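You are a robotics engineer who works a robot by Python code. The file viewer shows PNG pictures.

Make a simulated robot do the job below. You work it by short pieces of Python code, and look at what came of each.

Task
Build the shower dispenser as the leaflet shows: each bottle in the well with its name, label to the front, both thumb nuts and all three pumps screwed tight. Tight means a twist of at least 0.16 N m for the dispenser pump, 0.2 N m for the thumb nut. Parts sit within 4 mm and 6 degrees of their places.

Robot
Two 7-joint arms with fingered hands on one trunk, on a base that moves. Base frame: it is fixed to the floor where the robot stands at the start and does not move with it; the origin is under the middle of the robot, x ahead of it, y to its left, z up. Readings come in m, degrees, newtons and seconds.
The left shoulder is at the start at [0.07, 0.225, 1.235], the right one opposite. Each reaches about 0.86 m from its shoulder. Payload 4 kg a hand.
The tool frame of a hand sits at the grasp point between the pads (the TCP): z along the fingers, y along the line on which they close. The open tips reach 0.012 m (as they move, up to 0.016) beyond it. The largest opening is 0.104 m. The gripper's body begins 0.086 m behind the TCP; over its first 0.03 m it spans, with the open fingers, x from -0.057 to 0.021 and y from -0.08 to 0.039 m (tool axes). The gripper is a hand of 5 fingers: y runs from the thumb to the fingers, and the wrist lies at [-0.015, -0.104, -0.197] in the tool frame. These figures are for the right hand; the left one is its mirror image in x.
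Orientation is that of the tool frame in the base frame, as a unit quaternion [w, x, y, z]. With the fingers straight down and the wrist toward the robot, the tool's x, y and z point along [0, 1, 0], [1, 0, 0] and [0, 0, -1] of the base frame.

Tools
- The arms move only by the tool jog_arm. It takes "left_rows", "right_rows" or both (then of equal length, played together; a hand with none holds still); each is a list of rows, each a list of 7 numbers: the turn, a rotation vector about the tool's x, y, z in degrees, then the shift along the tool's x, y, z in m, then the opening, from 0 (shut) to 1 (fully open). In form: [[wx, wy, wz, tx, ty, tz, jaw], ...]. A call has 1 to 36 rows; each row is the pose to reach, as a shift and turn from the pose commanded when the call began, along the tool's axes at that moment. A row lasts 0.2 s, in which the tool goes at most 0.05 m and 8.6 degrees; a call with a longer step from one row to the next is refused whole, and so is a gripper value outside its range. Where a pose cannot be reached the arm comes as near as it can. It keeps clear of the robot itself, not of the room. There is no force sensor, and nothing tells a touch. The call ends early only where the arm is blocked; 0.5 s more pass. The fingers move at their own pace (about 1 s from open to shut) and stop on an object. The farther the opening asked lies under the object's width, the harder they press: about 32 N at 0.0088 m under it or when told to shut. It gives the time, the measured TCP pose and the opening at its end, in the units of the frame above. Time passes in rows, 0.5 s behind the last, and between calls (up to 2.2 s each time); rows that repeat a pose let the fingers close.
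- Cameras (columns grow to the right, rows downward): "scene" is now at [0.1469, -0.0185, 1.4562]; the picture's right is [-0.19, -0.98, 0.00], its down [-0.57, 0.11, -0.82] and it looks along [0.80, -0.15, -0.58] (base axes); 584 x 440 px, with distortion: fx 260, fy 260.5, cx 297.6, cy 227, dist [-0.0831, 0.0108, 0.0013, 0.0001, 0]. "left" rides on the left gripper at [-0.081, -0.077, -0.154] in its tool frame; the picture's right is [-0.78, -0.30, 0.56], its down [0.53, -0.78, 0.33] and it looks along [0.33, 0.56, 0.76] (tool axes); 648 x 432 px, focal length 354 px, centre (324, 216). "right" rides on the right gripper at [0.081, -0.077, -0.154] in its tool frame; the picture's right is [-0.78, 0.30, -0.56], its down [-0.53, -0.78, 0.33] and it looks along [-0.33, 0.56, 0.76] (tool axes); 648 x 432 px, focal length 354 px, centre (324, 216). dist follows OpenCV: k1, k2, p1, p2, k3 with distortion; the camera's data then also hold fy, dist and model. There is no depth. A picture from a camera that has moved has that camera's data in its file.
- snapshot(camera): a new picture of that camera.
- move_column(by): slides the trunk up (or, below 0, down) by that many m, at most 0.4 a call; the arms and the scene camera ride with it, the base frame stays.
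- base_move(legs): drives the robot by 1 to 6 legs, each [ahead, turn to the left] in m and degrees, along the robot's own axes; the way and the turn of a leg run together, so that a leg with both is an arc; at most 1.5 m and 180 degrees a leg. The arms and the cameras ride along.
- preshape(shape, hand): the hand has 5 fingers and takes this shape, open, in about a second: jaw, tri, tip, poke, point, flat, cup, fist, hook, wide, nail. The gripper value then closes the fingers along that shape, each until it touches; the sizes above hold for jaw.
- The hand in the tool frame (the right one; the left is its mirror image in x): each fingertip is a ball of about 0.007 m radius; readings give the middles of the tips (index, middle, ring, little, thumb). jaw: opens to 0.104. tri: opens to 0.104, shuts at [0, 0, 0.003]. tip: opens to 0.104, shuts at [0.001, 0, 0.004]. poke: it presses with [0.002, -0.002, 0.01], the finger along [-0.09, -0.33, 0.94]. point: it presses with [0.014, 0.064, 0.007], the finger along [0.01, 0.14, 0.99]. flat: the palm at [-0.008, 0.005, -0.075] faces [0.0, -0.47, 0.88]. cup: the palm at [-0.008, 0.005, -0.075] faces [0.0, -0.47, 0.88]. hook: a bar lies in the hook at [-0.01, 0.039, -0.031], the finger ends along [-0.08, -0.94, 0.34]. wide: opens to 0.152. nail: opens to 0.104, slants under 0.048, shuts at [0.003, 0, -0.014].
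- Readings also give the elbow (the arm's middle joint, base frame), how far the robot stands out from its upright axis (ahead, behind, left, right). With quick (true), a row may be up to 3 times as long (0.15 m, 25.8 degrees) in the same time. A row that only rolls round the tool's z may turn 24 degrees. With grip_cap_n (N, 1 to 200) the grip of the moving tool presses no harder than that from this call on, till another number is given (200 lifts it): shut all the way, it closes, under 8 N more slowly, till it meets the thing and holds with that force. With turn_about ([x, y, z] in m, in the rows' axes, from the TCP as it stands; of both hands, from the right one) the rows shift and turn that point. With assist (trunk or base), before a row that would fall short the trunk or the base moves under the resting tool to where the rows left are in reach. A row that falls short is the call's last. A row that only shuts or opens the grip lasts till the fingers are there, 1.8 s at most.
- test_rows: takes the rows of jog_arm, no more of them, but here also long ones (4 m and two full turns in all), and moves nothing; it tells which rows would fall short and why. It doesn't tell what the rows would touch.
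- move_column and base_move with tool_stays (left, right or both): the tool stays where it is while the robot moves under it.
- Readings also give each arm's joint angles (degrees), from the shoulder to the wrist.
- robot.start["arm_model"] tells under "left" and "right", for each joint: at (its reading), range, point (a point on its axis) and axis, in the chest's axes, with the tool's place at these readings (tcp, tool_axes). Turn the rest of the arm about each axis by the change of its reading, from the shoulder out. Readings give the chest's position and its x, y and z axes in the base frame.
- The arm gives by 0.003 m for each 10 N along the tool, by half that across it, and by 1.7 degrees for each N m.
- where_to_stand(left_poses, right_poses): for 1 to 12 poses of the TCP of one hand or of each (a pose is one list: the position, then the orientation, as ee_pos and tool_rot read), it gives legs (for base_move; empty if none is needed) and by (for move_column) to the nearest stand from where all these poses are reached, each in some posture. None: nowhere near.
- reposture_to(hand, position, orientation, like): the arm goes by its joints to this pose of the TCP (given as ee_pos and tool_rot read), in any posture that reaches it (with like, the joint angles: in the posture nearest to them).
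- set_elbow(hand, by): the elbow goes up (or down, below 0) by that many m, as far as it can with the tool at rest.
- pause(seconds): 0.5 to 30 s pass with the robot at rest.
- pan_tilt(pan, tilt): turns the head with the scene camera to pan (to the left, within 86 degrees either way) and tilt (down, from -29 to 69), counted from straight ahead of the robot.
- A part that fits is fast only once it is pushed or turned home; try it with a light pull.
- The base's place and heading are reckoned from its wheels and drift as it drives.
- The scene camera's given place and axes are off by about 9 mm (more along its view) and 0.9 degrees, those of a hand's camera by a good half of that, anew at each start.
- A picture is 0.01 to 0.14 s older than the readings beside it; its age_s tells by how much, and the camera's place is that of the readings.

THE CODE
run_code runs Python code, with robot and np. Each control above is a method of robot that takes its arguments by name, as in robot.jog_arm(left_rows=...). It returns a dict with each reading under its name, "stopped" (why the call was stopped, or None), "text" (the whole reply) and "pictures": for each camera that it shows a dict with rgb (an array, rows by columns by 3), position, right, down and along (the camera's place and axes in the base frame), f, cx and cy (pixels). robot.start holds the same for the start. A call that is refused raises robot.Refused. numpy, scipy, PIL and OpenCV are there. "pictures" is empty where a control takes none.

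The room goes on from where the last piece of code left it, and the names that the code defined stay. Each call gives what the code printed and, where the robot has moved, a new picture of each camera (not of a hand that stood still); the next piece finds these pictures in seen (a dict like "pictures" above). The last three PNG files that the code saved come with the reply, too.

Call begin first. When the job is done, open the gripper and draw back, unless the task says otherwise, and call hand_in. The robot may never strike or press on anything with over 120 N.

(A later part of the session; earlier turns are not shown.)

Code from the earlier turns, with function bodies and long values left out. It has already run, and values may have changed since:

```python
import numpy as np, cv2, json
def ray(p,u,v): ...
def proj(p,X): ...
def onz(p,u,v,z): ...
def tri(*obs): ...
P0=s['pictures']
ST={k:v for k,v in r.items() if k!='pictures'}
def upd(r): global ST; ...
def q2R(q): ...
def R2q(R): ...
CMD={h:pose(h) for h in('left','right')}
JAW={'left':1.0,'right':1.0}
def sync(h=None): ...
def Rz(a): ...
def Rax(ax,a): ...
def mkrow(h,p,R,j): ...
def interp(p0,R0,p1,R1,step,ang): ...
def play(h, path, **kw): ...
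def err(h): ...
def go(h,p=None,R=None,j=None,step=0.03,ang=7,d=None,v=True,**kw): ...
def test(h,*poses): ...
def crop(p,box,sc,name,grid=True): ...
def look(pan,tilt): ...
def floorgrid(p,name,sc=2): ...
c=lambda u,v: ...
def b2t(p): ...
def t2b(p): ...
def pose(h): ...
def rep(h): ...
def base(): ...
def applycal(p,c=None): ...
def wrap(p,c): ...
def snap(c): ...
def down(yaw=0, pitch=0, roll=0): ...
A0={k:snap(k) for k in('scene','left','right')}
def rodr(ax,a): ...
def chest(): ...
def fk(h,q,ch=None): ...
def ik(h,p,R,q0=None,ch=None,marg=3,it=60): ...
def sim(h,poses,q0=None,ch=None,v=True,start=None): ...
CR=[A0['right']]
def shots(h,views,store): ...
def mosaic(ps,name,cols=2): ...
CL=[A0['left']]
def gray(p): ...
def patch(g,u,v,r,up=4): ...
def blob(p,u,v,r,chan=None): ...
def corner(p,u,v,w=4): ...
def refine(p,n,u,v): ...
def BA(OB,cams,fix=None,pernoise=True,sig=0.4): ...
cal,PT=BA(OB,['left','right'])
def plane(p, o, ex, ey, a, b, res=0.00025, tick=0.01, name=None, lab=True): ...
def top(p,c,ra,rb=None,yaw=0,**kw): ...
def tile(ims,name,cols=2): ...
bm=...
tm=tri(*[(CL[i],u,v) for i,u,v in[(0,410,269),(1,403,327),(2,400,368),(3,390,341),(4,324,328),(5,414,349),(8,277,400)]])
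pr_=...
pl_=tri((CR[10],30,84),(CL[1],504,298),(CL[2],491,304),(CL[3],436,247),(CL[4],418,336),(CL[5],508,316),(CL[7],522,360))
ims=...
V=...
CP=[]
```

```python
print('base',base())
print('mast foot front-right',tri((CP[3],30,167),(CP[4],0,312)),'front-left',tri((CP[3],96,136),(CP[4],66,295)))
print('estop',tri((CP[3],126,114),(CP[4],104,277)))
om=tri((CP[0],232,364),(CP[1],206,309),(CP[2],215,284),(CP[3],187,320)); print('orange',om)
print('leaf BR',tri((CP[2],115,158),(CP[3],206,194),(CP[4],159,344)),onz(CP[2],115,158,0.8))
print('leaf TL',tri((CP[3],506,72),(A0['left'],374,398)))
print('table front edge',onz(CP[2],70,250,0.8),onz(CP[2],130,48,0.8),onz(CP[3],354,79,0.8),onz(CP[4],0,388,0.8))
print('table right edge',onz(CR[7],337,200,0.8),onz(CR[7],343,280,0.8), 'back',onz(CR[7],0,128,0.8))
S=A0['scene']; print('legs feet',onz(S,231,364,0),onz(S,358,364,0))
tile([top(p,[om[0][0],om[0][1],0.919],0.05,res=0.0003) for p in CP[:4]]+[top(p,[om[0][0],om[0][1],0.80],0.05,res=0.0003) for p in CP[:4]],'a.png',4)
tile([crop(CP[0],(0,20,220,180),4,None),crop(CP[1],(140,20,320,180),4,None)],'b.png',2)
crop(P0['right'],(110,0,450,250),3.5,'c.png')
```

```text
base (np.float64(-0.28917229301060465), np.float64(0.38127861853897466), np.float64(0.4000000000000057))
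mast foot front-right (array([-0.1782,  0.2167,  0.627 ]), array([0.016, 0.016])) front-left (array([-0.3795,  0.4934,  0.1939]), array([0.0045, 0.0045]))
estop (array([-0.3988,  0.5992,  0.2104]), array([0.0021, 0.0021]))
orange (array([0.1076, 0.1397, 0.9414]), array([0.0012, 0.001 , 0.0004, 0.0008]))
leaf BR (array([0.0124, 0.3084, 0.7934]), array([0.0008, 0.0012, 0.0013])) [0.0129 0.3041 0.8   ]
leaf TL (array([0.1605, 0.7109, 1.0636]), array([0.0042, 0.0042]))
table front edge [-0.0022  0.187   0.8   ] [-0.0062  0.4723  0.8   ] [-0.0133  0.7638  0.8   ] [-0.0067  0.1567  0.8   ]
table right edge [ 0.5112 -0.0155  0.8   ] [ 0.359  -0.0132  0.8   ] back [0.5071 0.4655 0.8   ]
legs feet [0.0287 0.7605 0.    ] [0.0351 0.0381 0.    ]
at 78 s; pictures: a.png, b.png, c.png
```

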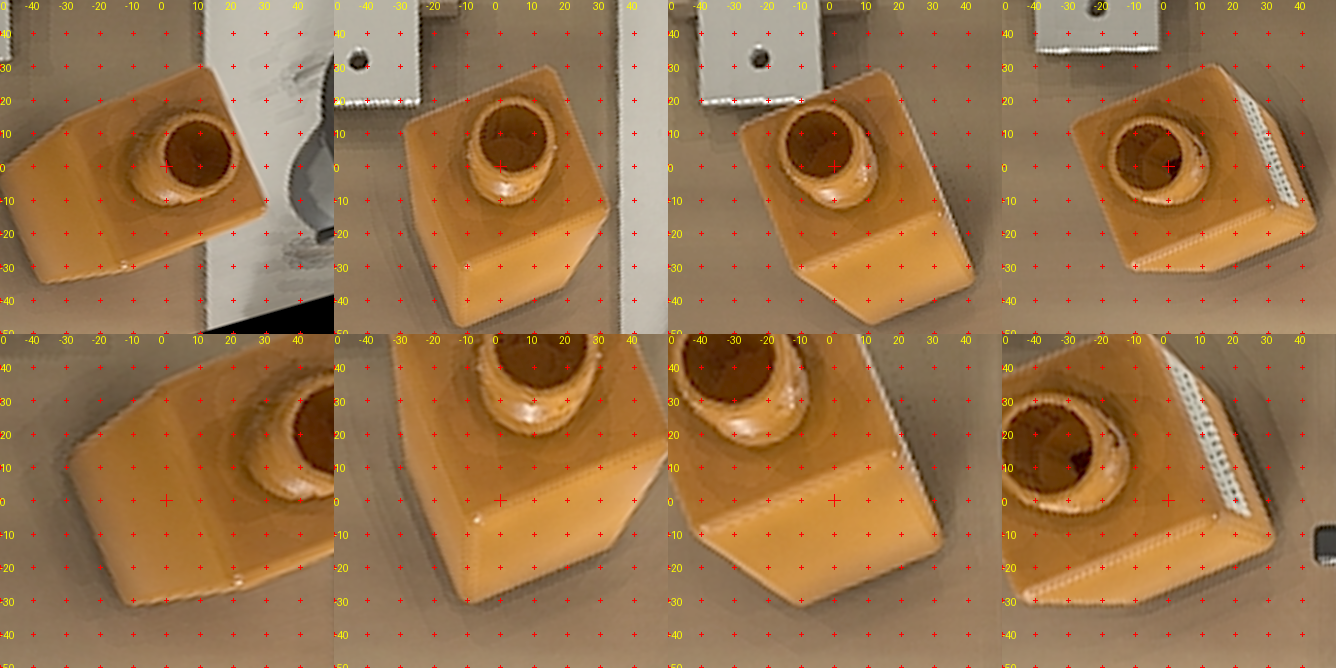

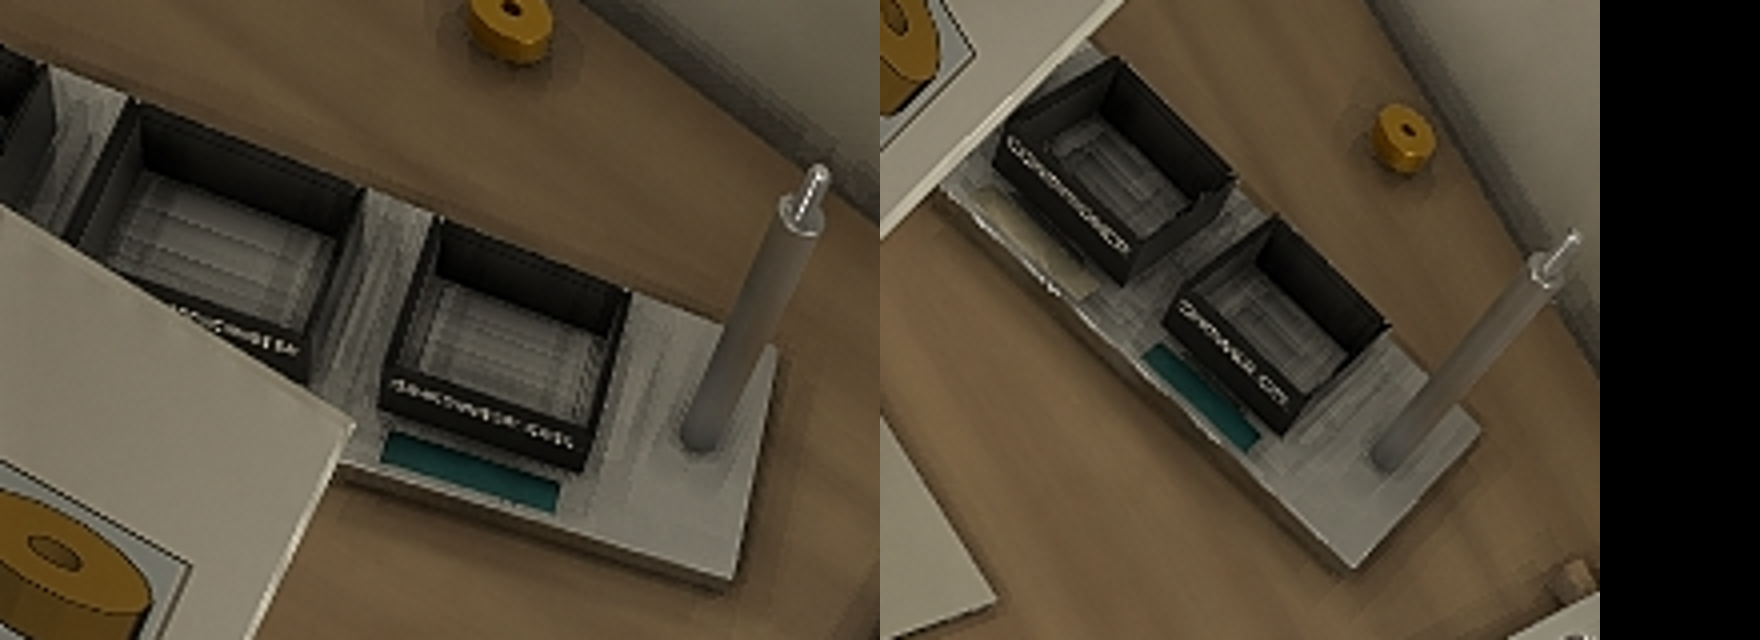

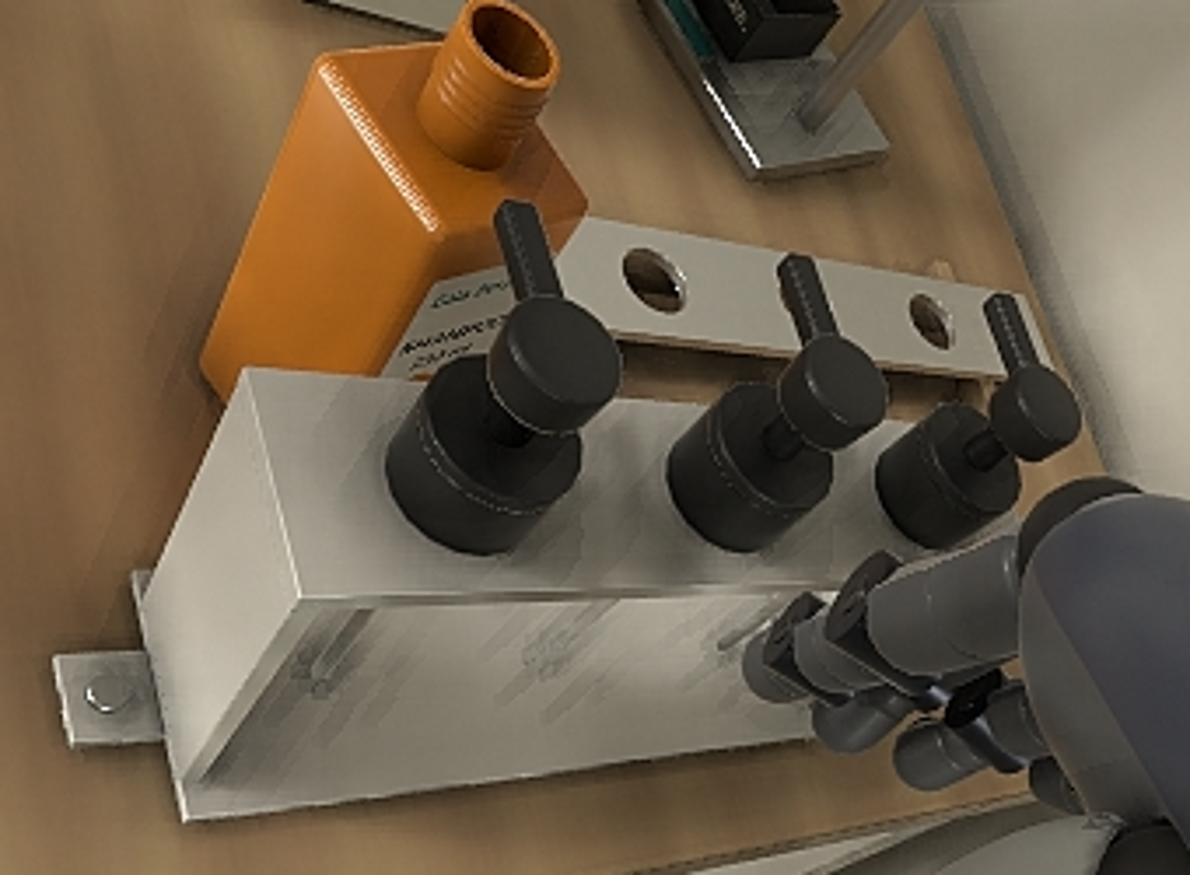

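```python
V=[([0.12,0.16,1.10],down(90,0)),([0.12,0.06,1.08],down(50)),([0.13,0.02,1.07],down(25)),([0.12,0.02,1.07],down(-5)),([0.16,0.05,1.06],down(0,-15))]
o=sim('right',V)
CQ=[]
shots('right',V,CQ)
mosaic(CQ[1:],'a.png')
```

```text
[0.12 0.16 1.1 ] q [ 26.  59. -36. 112.  92. -72. -55.] e 0.0000 elb [-0.12 -0.12  1.28] wr [0.13 0.06 1.3 ]
[0.12 0.06 1.08] q [  3.  82. -28. 117.  88. -38. -28.] e 0.0000 elb [-0.19 -0.17  1.38] wr [ 0.06 -0.03  1.28]
[0.13 0.02 1.07] q [ -4.  87. -28. 118.  60. -28.  17.] e 0.0002 elb [-0.2  -0.17  1.41] wr [ 0.04 -0.04  1.27]
[0.12 0.02 1.07] q [ -8.  84. -25. 128.  26. -49.  69.] e 0.0001 elb [-0.2  -0.17  1.39] wr [0.01 0.01 1.27]
[0.16 0.05 1.06] q [ 17.  63. -32. 114.  48. -72.  38.] e 0.0000 elb [-0.15 -0.13  1.29] wr [0.11 0.04 1.28]
right p [0.1197 0.1587 1.0975] err mm [-0.3 -1.3 -2.5] deg [ 0.2 -0.1  0.1] w 0.104 J [26.8, 59.0, -37.1, 112.0, 92.1, -72.1, -55.7] elb [-0.121 -0.126  1.282]
right p [0.1192 0.0604 1.0801] err mm [-0.8  0.4  0.1] deg [-0.2  0.1  0.3] w 0.104 J [4.2, 81.7, -28.9, 116.6, 88.1, -38.0, -28.2] elb [-0.195 -0.17   1.379]
right p [0.1289 0.0203 1.0686] err mm [-1.1  0.3 -1.4] deg [ 0.3 -0.2 -0.1] w 0.104 J [-2.3, 87.7, -29.6, 118.3, 60.1, -27.1, 17.2] elb [-0.201 -0.176  1.41 ]
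right p [0.1206 0.0198 1.0692] err mm [ 0.6 -0.2 -0.8] deg [0.  0.  0.3] w 0.104 J [-6.5, 84.0, -26.7, 127.6, 26.0, -48.6, 69.6] elb [-0.202 -0.17   1.389]
right p [0.1622 0.0515 1.0587] err mm [ 2.2  1.5 -1.3] deg [-0.1  0.3 -0.1] w 0.104 J [18.4, 62.7, -32.9, 113.6, 48.2, -72.4, 38.4] elb [-0.15  -0.132  1.286]
at 85 s; pictures: scene, right, a.png
```

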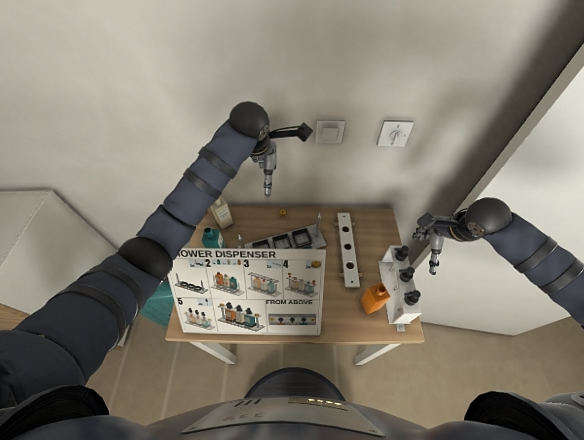

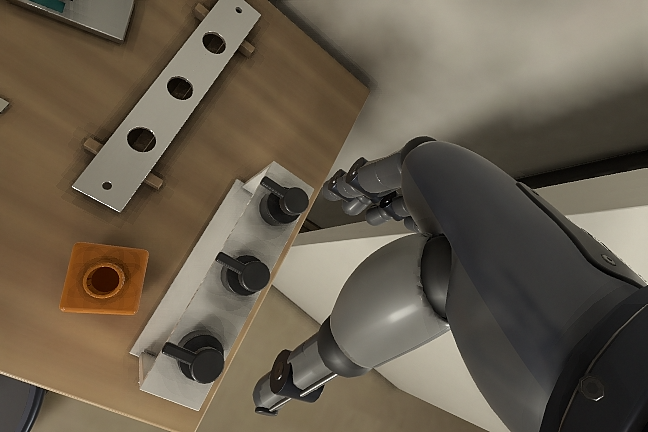

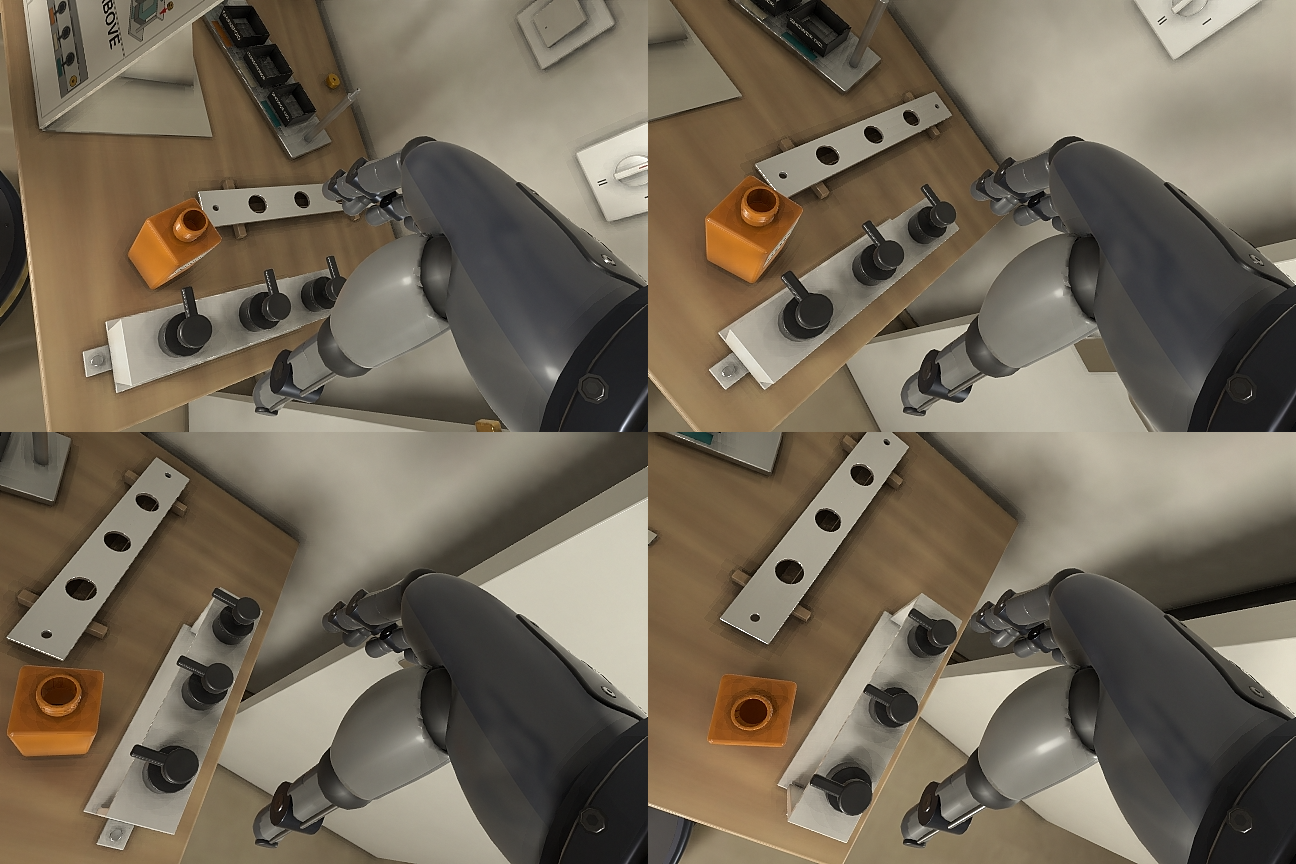

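```python
h1=tri((CQ[1],197,331),(CQ[2],167,311),(CQ[3],181,333),(CQ[4],208,366),(CP[2],174,409),(CP[3],55,398));print(h1)
h2=tri((CQ[1],277,306),(CQ[2],242,253),(CQ[3],219,246),(CQ[4],255,276));print(h2)
h3=tri((CQ[2],294,212),(CQ[3],247,177),(CQ[4],294,200));print(h3)
print('spout1',tri((CQ[1],187,287),(CQ[2],138,272),(CQ[3],134,318),(CQ[4],165,347)))
print('rack top near right',tri((CQ[1],131,388),(CQ[2],126,384),(CQ[3],175,402),(CQ[4],200,410)))
print('rack top near left',tri((CQ[1],123,320),(CQ[2],83,330),(CQ[3],108,381),(CQ[4],139,389)))
print('rack top far left',tri((CQ[3],226,160),(CQ[4],275,161)))
print('orange',tri((CQ[1],194,220),(CQ[2],112,200),(CQ[3],59,259),(CQ[4],103,280)))
print('door foot',onz(CQ[1],189,394,0),onz(CQ[2],195,368,0),onz(CQ[3],216,330,0),onz(CQ[4],271,283,0))
c=h1[0]
tile([top(p,[c[0],c[1],c[2]],0.05,res=0.00025) for p in CQ[1:]]+[top(p,[c[0],c[1],0.915],0.05,res=0.00025) for p in CQ[1:]],'a.png',4)
def side(p,c,ra,zr,**kw):
    d=np.array(c,float)-p['position']; d[2]=0; d/=np.linalg.norm(d)
    return plane(p,[c[0],c[1],0],[d[1],-d[0],0],[0,0,1],(-ra,ra),zr,**kw)
P0r=wrap(P0['right'],'right')
tile([side(P0r,h[0],0.05,(0.88,1.01),res=0.00025) for h in(h1,h2,h3)],'b.png',3)
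```

```text
(array([0.0869, 0.0515, 0.9602]), array([0.0017, 0.001 , 0.0023, 0.0005, 0.001 , 0.0028]))
(array([0.1568, 0.0528, 0.9593]), array([0.0005, 0.0011, 0.0003, 0.0005]))
(array([0.2273, 0.054 , 0.9562]), array([0.001 , 0.0015, 0.0007]))
spout1 (array([0.0876, 0.0841, 0.9598]), array([0.0003, 0.0009, 0.0004, 0.0003]))
rack top near right (array([0.0488, 0.0254, 0.909 ]), array([0.0005, 0.0007, 0.0011, 0.0005]))
rack top near left (array([0.0492, 0.0757, 0.9127]), array([0.001, 0.002, 0.002, 0.002]))
rack top far left (array([0.2709, 0.0731, 0.901 ]), array([0.0024, 0.0024]))
orange (array([0.1076, 0.1399, 0.9449]), array([0.0004, 0.0012, 0.001 , 0.0005]))
door foot [ 0.3085 -0.1207  0.    ] [ 0.2784 -0.1691  0.    ] [ 0.2806 -0.2398  0.    ] [ 0.2732 -0.2841  0.    ]
at 85 s; pictures: a.png, b.png
```

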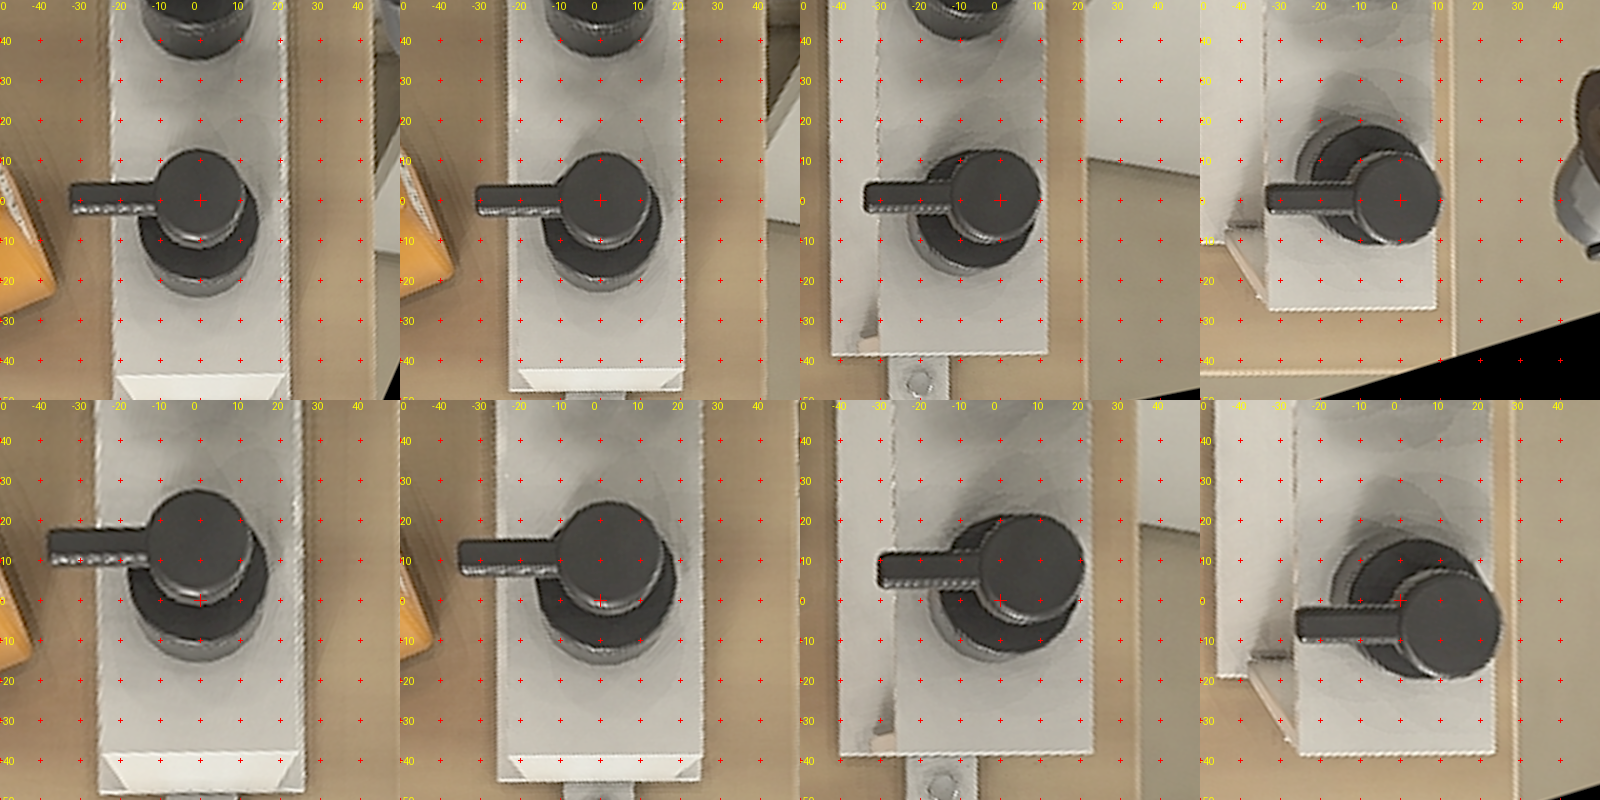

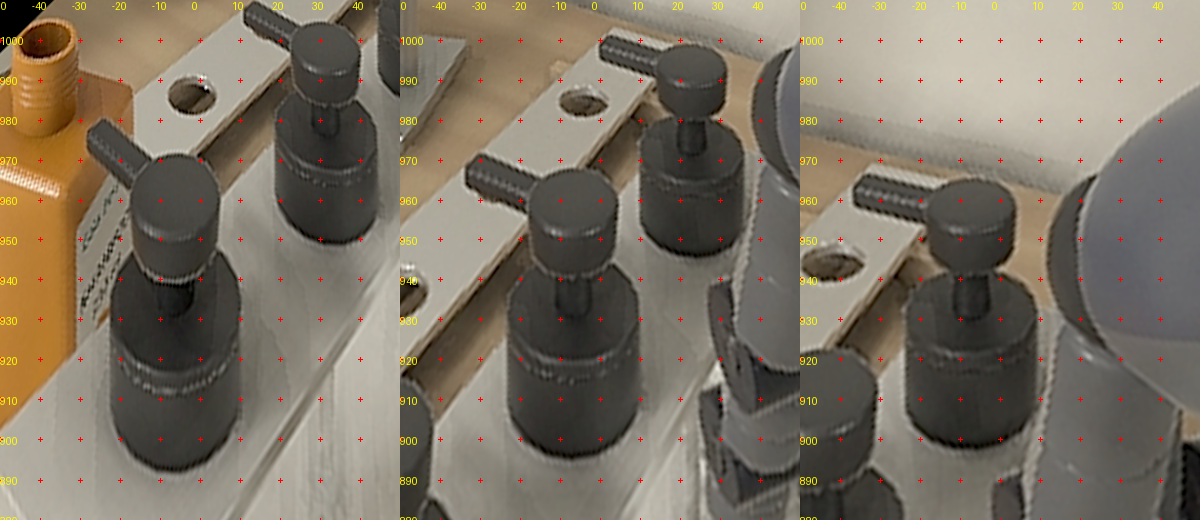

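```python
def grip(h,j,n=1,**kw):
    p,R=CMD[h]; r=play(h,[(p,R,j)]*n,**kw); return r
def tips(h): return np.array(ST[h+'_fingertips'])
def shape(h,s_):
    r=upd(robot.preshape(shape=s_,hand=h)); JAW[h]=1.0; return r
sim('left',[([0.28,0.58,1.16],down(-30,0)),([0.28,0.55,1.2],down(-70,25))])
go('right',[0.26,0.24,1.13],down(0))
go('left',[0.28,0.58,1.16],down(-30,0)); go('left',[0.28,0.52,1.2],down(-70,25))
shape('right','tri'); HS=[]
for j in(1,0.6,0.45,0.3,0.2,0):
    grip('right',j); print(j,ST['right_width'],tips('right').ravel()*1000); HS.append((snap('right'),snap('left')))
mosaic([x for i in(0,2,4) for x in HS[i]],'a.png')
```

```text
[0.28 0.58 1.16] q [ 36.  34. -25. 104.  47. -82.   3.] e 0.0000 elb [-0.04  0.78  1.22] wr [0.2  0.65 1.36]
[0.28 0.55 1.2 ] q [ 35.  33. -16.  91.  89. -75. -50.] e 0.0000 elb [-0.05  0.78  1.22] wr [0.23 0.72 1.33]
right p [0.2605 0.2405 1.1278] err mm [ 0.5  0.5 -2.2] deg [0.  0.1 0.1] w 0.104 J [38.9, 31.2, -45.1, 111.1, 22.7, -89.4, 49.2] elb [-0.026 -0.002  1.217]
left p [0.2778 0.5807 1.1608] err mm [-2.2  0.7  0.8] deg [-0.1 -0.2 -0. ] w 0.1039 J [36.7, 35.6, -27.4, 104.1, 48.5, -80.8, 3.8] elb [-0.042  0.79   1.227]
left p [0.2809 0.5207 1.2006] err mm [0.9 0.7 0.6] deg [-0.1 -0.2  0.1] w 0.1039 J [35.8, 31.9, -19.7, 92.2, 87.5, -72.1, -47.2] elb [-0.04   0.779  1.213]
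1 0.1022 [  8.4  58.4   3.4  -8.8  59.1   4.2 -25.2  -8.6 -55.2 -36.6  -8.9 -61.2   0.6 -59.6   2.6]
0.6 0.0621 [  8.5  38.2   3.6  -9.3  39.    3.2 -25.1  -7.  -55.9 -35.7  -9.5 -62.    0.5 -38.8   2.6]
0.45 0.0466 [  8.5  30.    3.8  -8.3  30.6   2.7 -24.6  -6.5 -54.6 -35.7  -9.5 -62.    0.4 -31.    2.7]
0.3 0.032 [  9.5  23.    4.3  -9.2  22.4   3.6 -24.6  -6.5 -54.6 -35.7  -9.5 -62.   -0.1 -22.6   3.2]
0.2 0.0204 [  8.5  16.7   3.7  -8.9  16.3   2.9 -24.9  -6.8 -55.8 -36.7  -8.1 -61.8   0.7 -16.4   2.9]
0 0.0001 [  9.3   2.6   4.6  -8.    3.7   3.2 -24.7  -6.6 -57.3 -36.3  -8.  -63.2   0.3  -1.9   2.8]
at 98 s; pictures: scene, right, left, a.png
```

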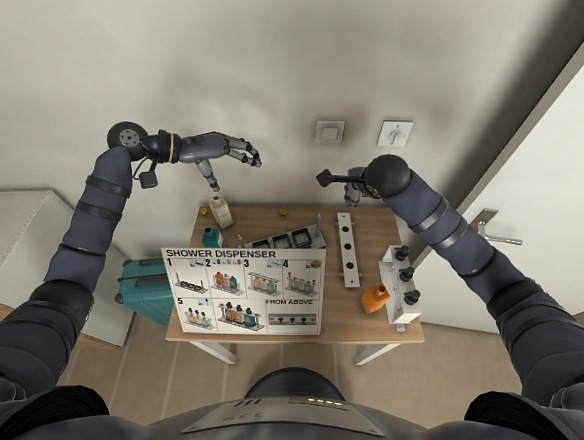

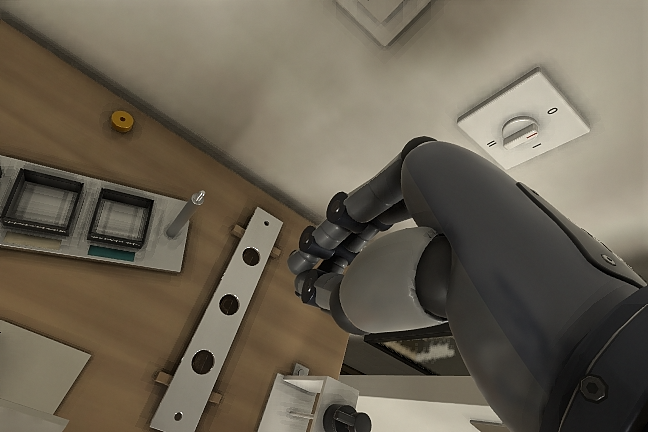

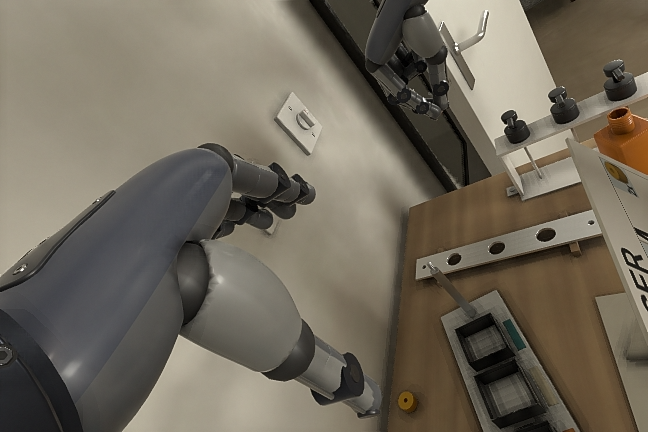

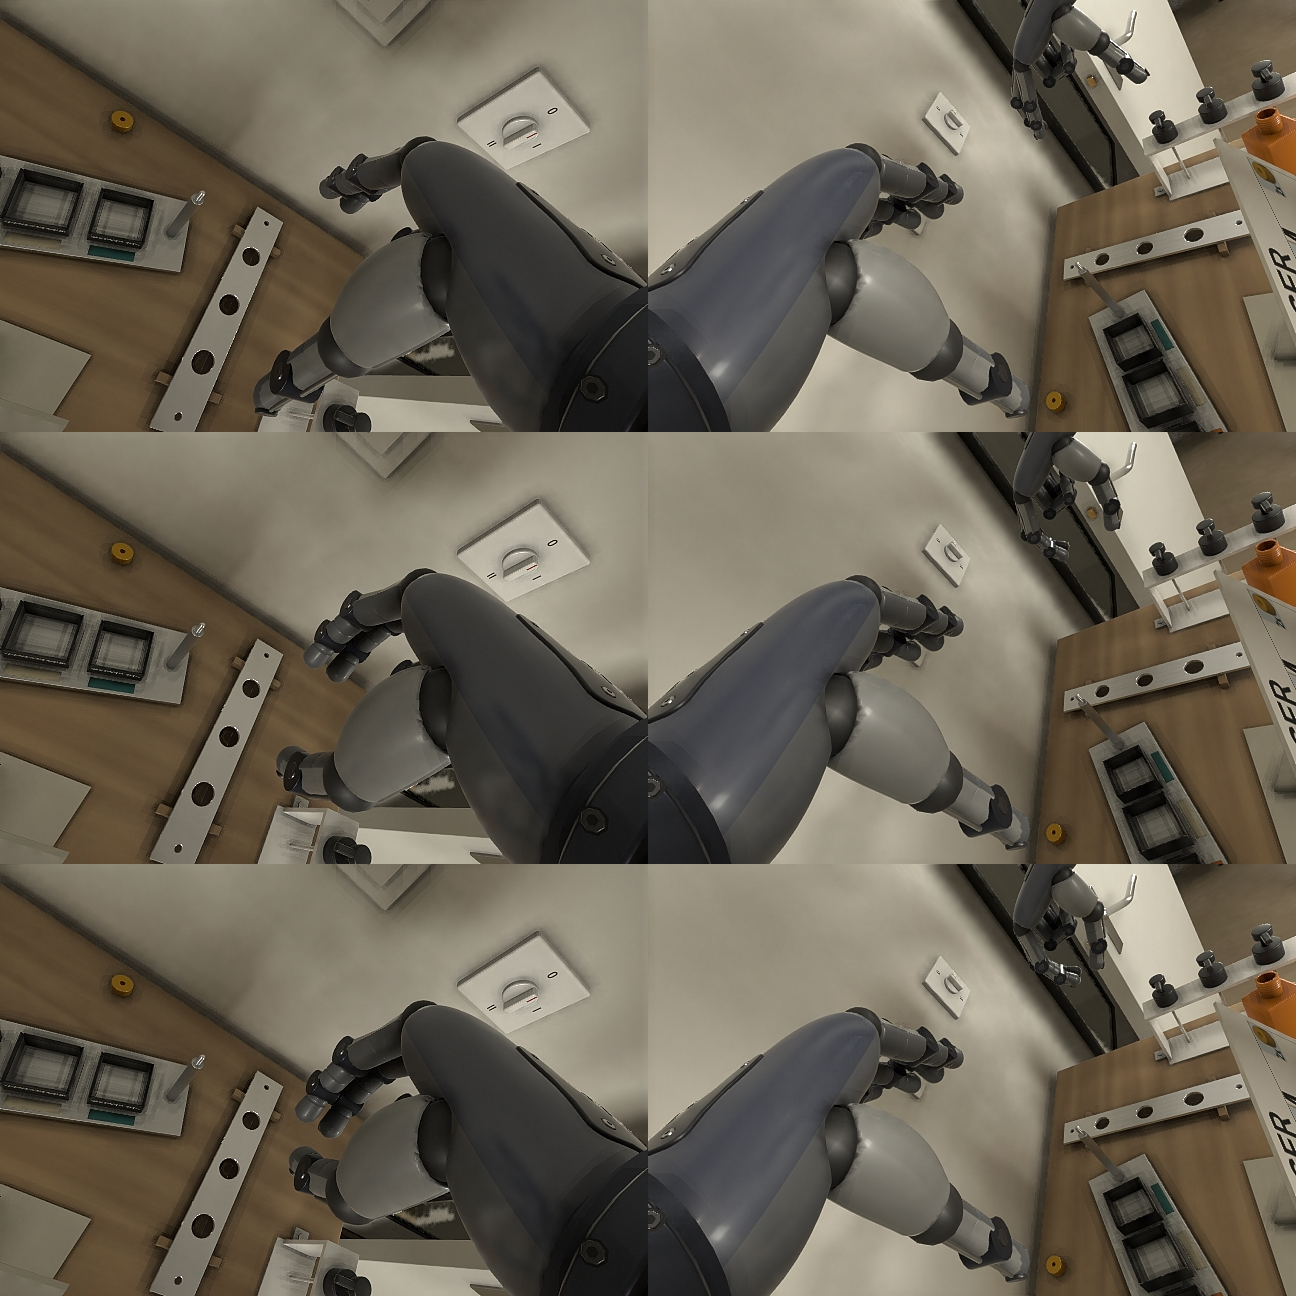

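```python
go('right',[0.33,0.26,1.06],down(0),j=0.45)
go('left',[0.38,0.52,1.15],down(-70,25))
ims=[]
for sh,js in(('tri',(0.6,0.3,0.2)),('nail',(0.35,0.2)),('tip',(0.2,))):
    if sh!='tri': shape('right',sh)
    for j in js:
        grip('right',j); L=snap('left'); p,R=pose('right'); print(sh,j,ST['right_width'],tips('right').ravel()*1000)
        ims.append(plane(L,p,-R[:,1],-R[:,2],(-0.08,0.08),(-0.03,0.12),res=0.0003))
tile(ims,'a.png',3)
```

```text
right p [0.3285 0.2601 1.0576] err mm [-1.5  0.1 -2.4] deg [-0.1  0.1  0.1] w 0.0461 J [41.3, 23.4, -49.2, 88.7, 19.0, -74.5, 45.8] elb [-0.004  0.04   1.21 ]
left p [0.3796 0.5193 1.1517] err mm [-0.4 -0.7  1.7] deg [-0.   0.   0.1] w 0.1039 J [49.1, 21.0, -23.1, 58.0, 87.4, -72.3, -67.0] elb [0.024 0.718 1.244]
tri 0.6 0.0623 [  9.1  37.5   3.6  -8.4  37.6   4.5 -24.8  -7.6 -55.6 -37.2  -8.6 -62.   -0.1 -39.    2.6]
tri 0.3 0.0296 [  8.   21.7   3.5  -9.5  21.8   4.1 -25.3  -7.4 -56.4 -35.6  -7.6 -62.2   0.3 -22.5   3.8]
tri 0.2 0.0209 [ 10.   16.3   3.2  -9.1  16.9   2.8 -25.3  -7.4 -56.4 -35.6  -7.6 -62.2   0.3 -15.8   3.6]
nail 0.35 0.0369 [  1.5  24.5 -14.5  -8.6  -4.5 -47.6 -25.1  -7.  -55.9 -36.   -7.8 -62.2   0.9 -26.1 -15. ]
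nail 0.2 0.0219 [  3.2  17.2 -14.4  -9.4  -4.2 -47.1 -25.5  -7.1 -54.5 -36.   -7.8 -62.2   2.3 -17.8 -15.8]
tip 0.2 0.0192 [  0.2  17.2   3.6  -9.4  -4.2 -47.1 -25.5  -7.1 -54.5 -36.4  -7.8 -61.5  -0.2 -18.5   3.5]
at 111 s; pictures: scene, right, left, a.png
```

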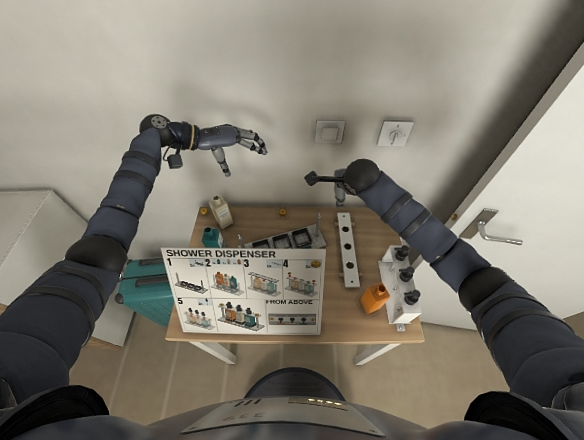

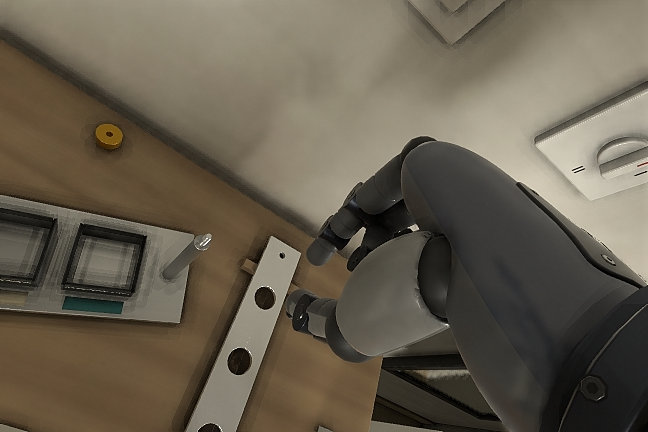

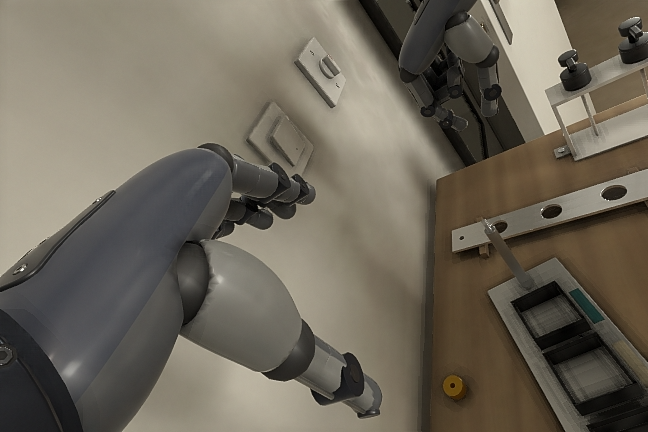

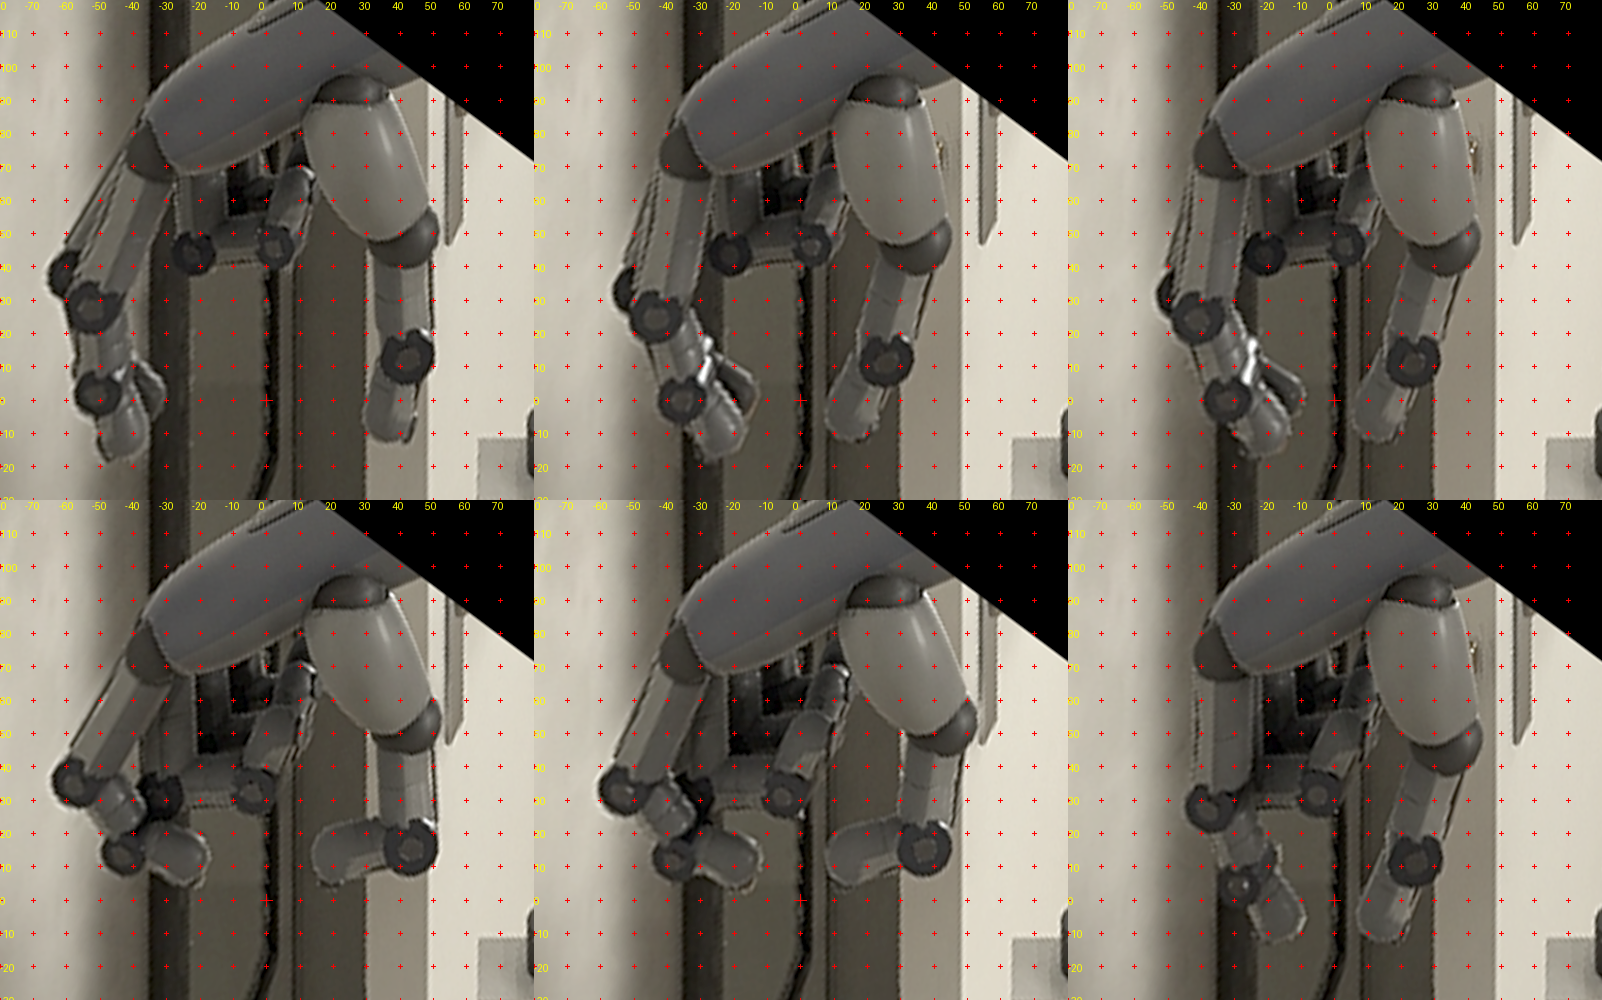

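```python
def body(h,q,ch=None):
    p,R,pts,_=fk(h,q,ch); m=1 if h=='right' else -1; B=[]
    for t in np.linspace(0,1,8): B.append((*(pts[1]*(1-t)+pts[3]*t),0.06)); 
    for t in np.linspace(0,1,10): B.append((*(pts[3]*(1-t)+pts[5]*t),0.055-0.015*t))
    for x,y,z,r in[(-.015,-.104,-.197,.045),(-.015,-.07,-.15,.04),(-.015,-.035,-.11,.04),(0,0.02,-.08,.025),(-.035,0.02,-.08,.025),(0,0.045,-.035,.018),(-.02,0.045,-.035,.018),(0,-0.04,-.05,.018),(0,0,-.01,.02),(.085,-.085,-.165,.03),(.04,-.08,-.16,.015)]:
        B.append((*(p+R@np.array([m*x,y,z])),r))
    return np.array(B)
def segd(P,a,b):
    a=np.array(a);b=np.array(b); t=np.clip((P-a)@(b-a)/((b-a)@(b-a)),0,1); return np.linalg.norm(P-a-t[:,None]*(b-a),axis=1)
def clear(h,q,ch=None):
    B=body(h,q,ch); P=B[:,:3]; r=B[:,3]
    dy=np.maximum(0,np.maximum(0.303-P[:,1],P[:,1]-0.718))
    leaf=np.hypot(segd(P[:,[0,2]],[0.012,0.8],[0.164,1.065]),dy)-r
    wall=0.515-P[:,0]-r
    sw=np.minimum(np.linalg.norm(P-[0.53,0.275,1.15],axis=1),np.linalg.norm(P-[0.52,0.105,1.16],axis=1))-0.05-r
    door=np.minimum(segd(P[:,:2],[0.30,-0.11],[0.20,-0.9])-r, segd(P,[0.23,-0.16,1.02],[0.215,-0.3,1.02])-0.02-r)
    return np.array([leaf.min(),min(wall.min(),sw.min()),door.min()])
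def sim(h,poses,q0=None,ch=None,v=True,start=None):
    p0,R0=start or CMD[h]; q=q0; out=[]
    for p,R in poses:
        p=np.array(p,float); worst=0; cl=np.ones(3)
        for a,b in interp(p0,R0,p,R,0.03,8):
            q,e,pts=ik(h,a,b,q,ch); worst=max(worst,e); cl=np.minimum(cl,clear(h,q,ch))
        out.append((q,worst,pts,cl)); p0,R0=p,R
        if v: print(p.round(3),'q',q.round(0),'e %.4f'%worst,'elb',pts[3].round(2),'leaf/wall/door',(cl*1000).round(0))
    return out
def rep(h):
    p,R=pose(h); e,a=err(h)
    print(h,'p',p,'err mm',e.round(1),'deg',a.round(1),'w',ST[h+'_width'],'J',np.round(ST[h+'_joint angles']),'elb',b2t(ST[h+'_elbow']).round(2),'clr',(clear(h,ST[h+'_joint angles'])*1000).round(0))
PC=np.array([0.3197,0.432,0.809]); PY=20.0
def well(k): return PC+Rz(PY)@np.array([0,0.075*k,0])
print(well(1),well(0),well(-1))
for bx,z in((-0.13,1.435),(-0.10,1.42)):
    ch=(np.array([bx,0.385,z]),np.eye(3)); d=np.array([bx+0.289,0,z-1.435]); print('stance',bx,z)
    sim('right',[([0.2,0.2,1.12],down(40)),([0.108,0.139,1.05],down(92)),([0.108,0.139,0.935],down(92)),([0.108,0.139,1.0],down(92)),([0.3,0.2,1.12],down(30)),([0.294,0.5,1.12],down(0)),([0.294,0.5,0.945],down(0))],ch=ch,start=(CMD['right'][0]+d,CMD['right'][1]))
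    sim('left',[([0.3,0.66,1.1],down(0)),([0.293,0.66,0.935],down(0)),([0.293,0.66,1.12],down(0)),([0.345,0.361,1.12],down(-70)),([0.345,0.361,0.945],down(-70)),([0.345,0.361,1.1],down(-70)),([0.425,0.66,1.1],down(-30)),([0.425,0.66,0.935],down(-30)),([0.425,0.66,1.1],down(-30)),([0.472,0.754,1.0],down(-30)),([0.472,0.754,0.805],down(-30))],ch=ch,start=(CMD['left'][0]+d,CMD['left'][1]))
```

```text
[0.294  0.5025 0.809 ] [0.3197 0.432  0.809 ] [0.3454 0.3615 0.809 ]
stance -0.13 1.435
[0.2  0.2  1.12] q [ 38.  76. -68. 141.  44. -49.  32.] e 0.0220 elb [ 0.01 -0.16  1.36] leaf/wall/door [111. -24. 148.]
[0.108 0.139 1.05 ] q [ 51.  88. -97. 133.  94. -35. -65.] e 0.0158 elb [-0.04 -0.17  1.41] leaf/wall/door [ 90. 217. 181.]
[0.108 0.139 0.935] q [  43.   74. -103.  115.   94.  -23.  -74.] e 0.0000 elb [ 0.01 -0.15  1.35] leaf/wall/door [100. 304. 181.]
[0.108 0.139 1.   ] q [  48.   82. -100.  126.   92.  -29.  -67.] e 0.0000 elb [-0.01 -0.16  1.39] leaf/wall/door [100. 305. 181.]
[0.3  0.2  1.12] q [ 58.  66. -80. 131.  43. -55.  44.] e 0.0001 elb [ 0.07 -0.13  1.36] leaf/wall/door [ 87. 126. 142.]
[0.294 0.5   1.12 ] q [  56.   -0.  -83.  104.   20. -106.   88.] e 0.0000 elb [0.22 0.18 1.25] leaf/wall/door [120. 115.  96.]
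[0.294 0.5   0.945] q [ 45.  -0. -95.  84.   8. -83.  94.] e 0.0000 elb [0.17 0.18 1.2 ] leaf/wall/door [ 27. 158. 242.]
[0.3  0.66 1.1 ] q [ -2.  45. -10. 132.  26. -81.  35.] e 0.0002 elb [-0.05  0.84  1.2 ] leaf/wall/door [101. -52. 643.]
[0.293 0.66  0.935] q [-11.  36. -18. 111.  11. -54.  33.] e 0.0000 elb [-0.09  0.8   1.17] leaf/wall/door [ 22. 153. 660.]
[0.293 0.66  1.12 ] q [ -1.  46.  -8. 135.  28. -84.  36.] e 0.0000 elb [-0.04  0.85  1.2 ] leaf/wall/door [ 35. 159. 661.]
[0.345 0.361 1.12 ] q [ 39.  17. -46. 104.  51. -80. -13.] e 0.0000 elb [0.15 0.69 1.19] leaf/wall/door [ 67.  91. 415.]
[0.345 0.361 0.945] q [ 28.  15. -51.  84.  47. -57. -29.] e 0.0000 elb [0.1  0.68 1.16] leaf/wall/door [ 36.  91. 415.]
[0.345 0.361 1.1  ] q [ 37.  17. -47. 102.  50. -78. -15.] e 0.0000 elb [0.14 0.69 1.19] leaf/wall/door [ 45.  91. 415.]
[0.425 0.66  1.1  ] q [ 25.  44. -22. 100.  54. -69.  -6.] e 0.0000 elb [0.06 0.83 1.22] leaf/wall/door [ 66.  23. 444.]
[0.425 0.66  0.935] q [ 18.  35. -27.  80.  51. -49. -20.] e 0.0000 elb [0.04 0.79 1.18] leaf/wall/door [ 56.  23. 709.]
[0.425 0.66  1.1  ] q [ 25.  44. -22. 100.  54. -69.  -6.] e 0.0000 elb [0.06 0.83 1.22] leaf/wall/door [ 73.  23. 709.]
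[0.472 0.754 1.   ] q [ 29.  40. -22.  69.  64. -57. -34.] e 0.0000 elb [0.08 0.82 1.22] leaf/wall/door [128. -24. 728.]
[0.472 0.754 0.805] q [ 39.  21. -21.  15.  84. -37. -83.] e 0.0194 elb [0.17 0.71 1.22] leaf/wall/door [ 50. -24. 745.]
stance -0.1 1.42
[0.2  0.2  1.12] q [  81.   79. -113.  141.   47.  -39.   36.] e 0.0499 elb [ 0.05 -0.16  1.4 ] leaf/wall/door [122. -43. 124.]
[0.108 0.139 1.05 ] q [  95.   95. -140.  139.   90.  -38.  -64.] e 0.0428 elb [-0.05 -0.17  1.4 ] leaf/wall/door [ 93. 194. 163.]
[0.108 0.139 0.935] q [  75.   72. -144.  121.   94.  -10.  -70.] e 0.0002 elb [ 0.07 -0.15  1.38] leaf/wall/door [100. 305. 158.]
[0.108 0.139 1.   ] q [  86.   85. -143.  132.   88.  -24.  -65.] e 0.0001 elb [ 0.01 -0.17  1.4 ] leaf/wall/door [100. 305. 167.]
[0.3  0.2  1.12] q [  90.   68. -115.  138.   39.  -49.   58.] e 0.0002 elb [ 0.11 -0.14  1.41] leaf/wall/door [ 87. 126. 117.]
[0.294 0.5   1.12 ] q [  76.   -2.  -99.  109.   40. -101.  110.] e 0.0000 elb [0.29 0.19 1.34] leaf/wall/door [120. 115.  38.]
[0.294 0.5   0.945] q [  61.   -4. -115.   90.   24.  -84.  114.] e 0.0000 elb [0.25 0.2  1.26] leaf/wall/door [ 27. 158. 242.]
[0.3  0.66 1.1 ] q [ -7.  48.  -6. 138.  27. -82.  37.] e 0.0001 elb [-0.04  0.85  1.2 ] leaf/wall/door [ 82. -82. 652.]
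[0.293 0.66  0.935] q [-17.  38. -15. 117.  10. -55.  34.] e 0.0000 elb [-0.09  0.81  1.16] leaf/wall/door [ 22. 153. 660.]
[0.293 0.66  1.12 ] q [ -6.  49.  -4. 141.  30. -86.  38.] e 0.0016 elb [-0.03  0.86  1.2 ] leaf/wall/door [ 35. 158. 661.]
[0.345 0.361 1.12 ] q [ 37.  18. -47. 111.  50. -83.  -8.] e 0.0000 elb [0.17 0.7  1.18] leaf/wall/door [ 46.  91. 415.]
[0.345 0.361 0.945] q [ 25.  18. -52.  92.  44. -60. -23.] e 0.0000 elb [0.12 0.7  1.14] leaf/wall/door [ 21.  91. 415.]
[0.345 0.361 1.1  ] q [ 36.  18. -47. 110.  49. -81. -10.] e 0.0000 elb [0.17 0.7  1.17] leaf/wall/door [ 26.  91. 415.]
[0.425 0.66  1.1  ] q [ 21.  48. -19. 108.  55. -71.  -3.] e 0.0000 elb [0.07 0.85 1.21] leaf/wall/door [ 45.  23. 444.]
[0.425 0.66  0.935] q [ 13.  39. -25.  89.  50. -50. -15.] e 0.0000 elb [0.05 0.81 1.17] leaf/wall/door [ 56.  23. 709.]
[0.425 0.66  1.1  ] q [ 21.  47. -19. 108.  55. -71.  -3.] e 0.0000 elb [0.07 0.85 1.21] leaf/wall/door [ 72.  23. 709.]
[0.472 0.754 1.   ] q [ 22.  44. -19.  79.  64. -58. -29.] e 0.0000 elb [0.08 0.84 1.21] leaf/wall/door [129. -24. 728.]
[0.472 0.754 0.805] q [ 30.  25. -19.  31.  77. -40. -71.] e 0.0001 elb [0.14 0.74 1.17] leaf/wall/door [ 33. -24. 732.]
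at 111 s; pictures: none, as the robot has not moved
```

```python
shape('right','tri'); shape('left','tri')
go('right',[0.22,0.2,1.1],down(20),j=0.5); go('left',[0.22,0.6,1.13],down(-20),j=0.5)
r=upd(robot.base_move(legs=[[0.12,0]])); sync(); print(base()); rep('left'); rep('right')
def reobs(p,names,verbose=False):
    out=[]
    for n in names:
        u,v=proj(p,PT[n])[0]
        if not(8<u<640 and 8<v<424): continue
        a,b=refine(p,n,u,v); out.append((p,n,a,b))
        X=onz(p,a,b,PT[n][2]); print(p['cam'],n,'px',round(a-u,1),round(b-v,1),'mm',((X-PT[n])*1000).round(1))
    return out
R1=snap('right');L1=snap('left')
o=reobs(R1,['n1','hs1','h1','h2','h3'])+reobs(L1,['n1','hs1','h1'])
```

```text
right p [0.2179 0.199  1.0989] err mm [-2.1 -1.  -1.1] deg [-0.1  0.1 -0.2] w 0.0507 J [ 32.  47. -45. 117.  37. -70.  33.] elb [-0.08 -0.08  1.25] clr [105. 201. 259.]
left p [0.2195 0.5998 1.1315] err mm [-0.5 -0.2  1.5] deg [ 0.  -0.2  0. ] w 0.0515 J [ 23.  41. -24. 118.  40. -80.  17.] elb [-0.11  0.82  1.21] clr [ 74. 228. 655.]
(np.float64(-0.16716226431864628), np.float64(0.38215776504980636), np.float64(0.6000000000000085))
left p [0.3339 0.6007 1.1345] err mm [0. 0. 0.] deg [0. 0. 0.] w 0.0515 J [ 23.  41. -24. 118.  40. -80.  17.] elb [0.01 0.82 1.21] clr [157. 115. 634.]
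right p [0.3345 0.2013 1.1009] err mm [0. 0. 0.] deg [0. 0. 0.] w 0.0507 J [ 32.  47. -45. 117.  37. -70.  33.] elb [ 0.04 -0.08  1.24] clr [178.  97. 171.]
right n1 px 0.0 0.8 mm [-0.8 -1.   0. ]
right hs1 px 0.0 1.1 mm [-1. -1.  0.]
right h1 px -0.2 1.2 mm [-1.1 -0.9  0. ]
right h2 px -0.7 1.5 mm [-1.5 -0.7  0. ]
right h3 px -0.6 1.0 mm [-0.8 -0.3  0. ]
left n1 px -0.0 -0.2 mm [ 0.3 -0.3  0. ]
left hs1 px 0.1 -0.7 mm [ 0.5 -1.   0. ]
at 119 s; pictures: scene, right, left
```

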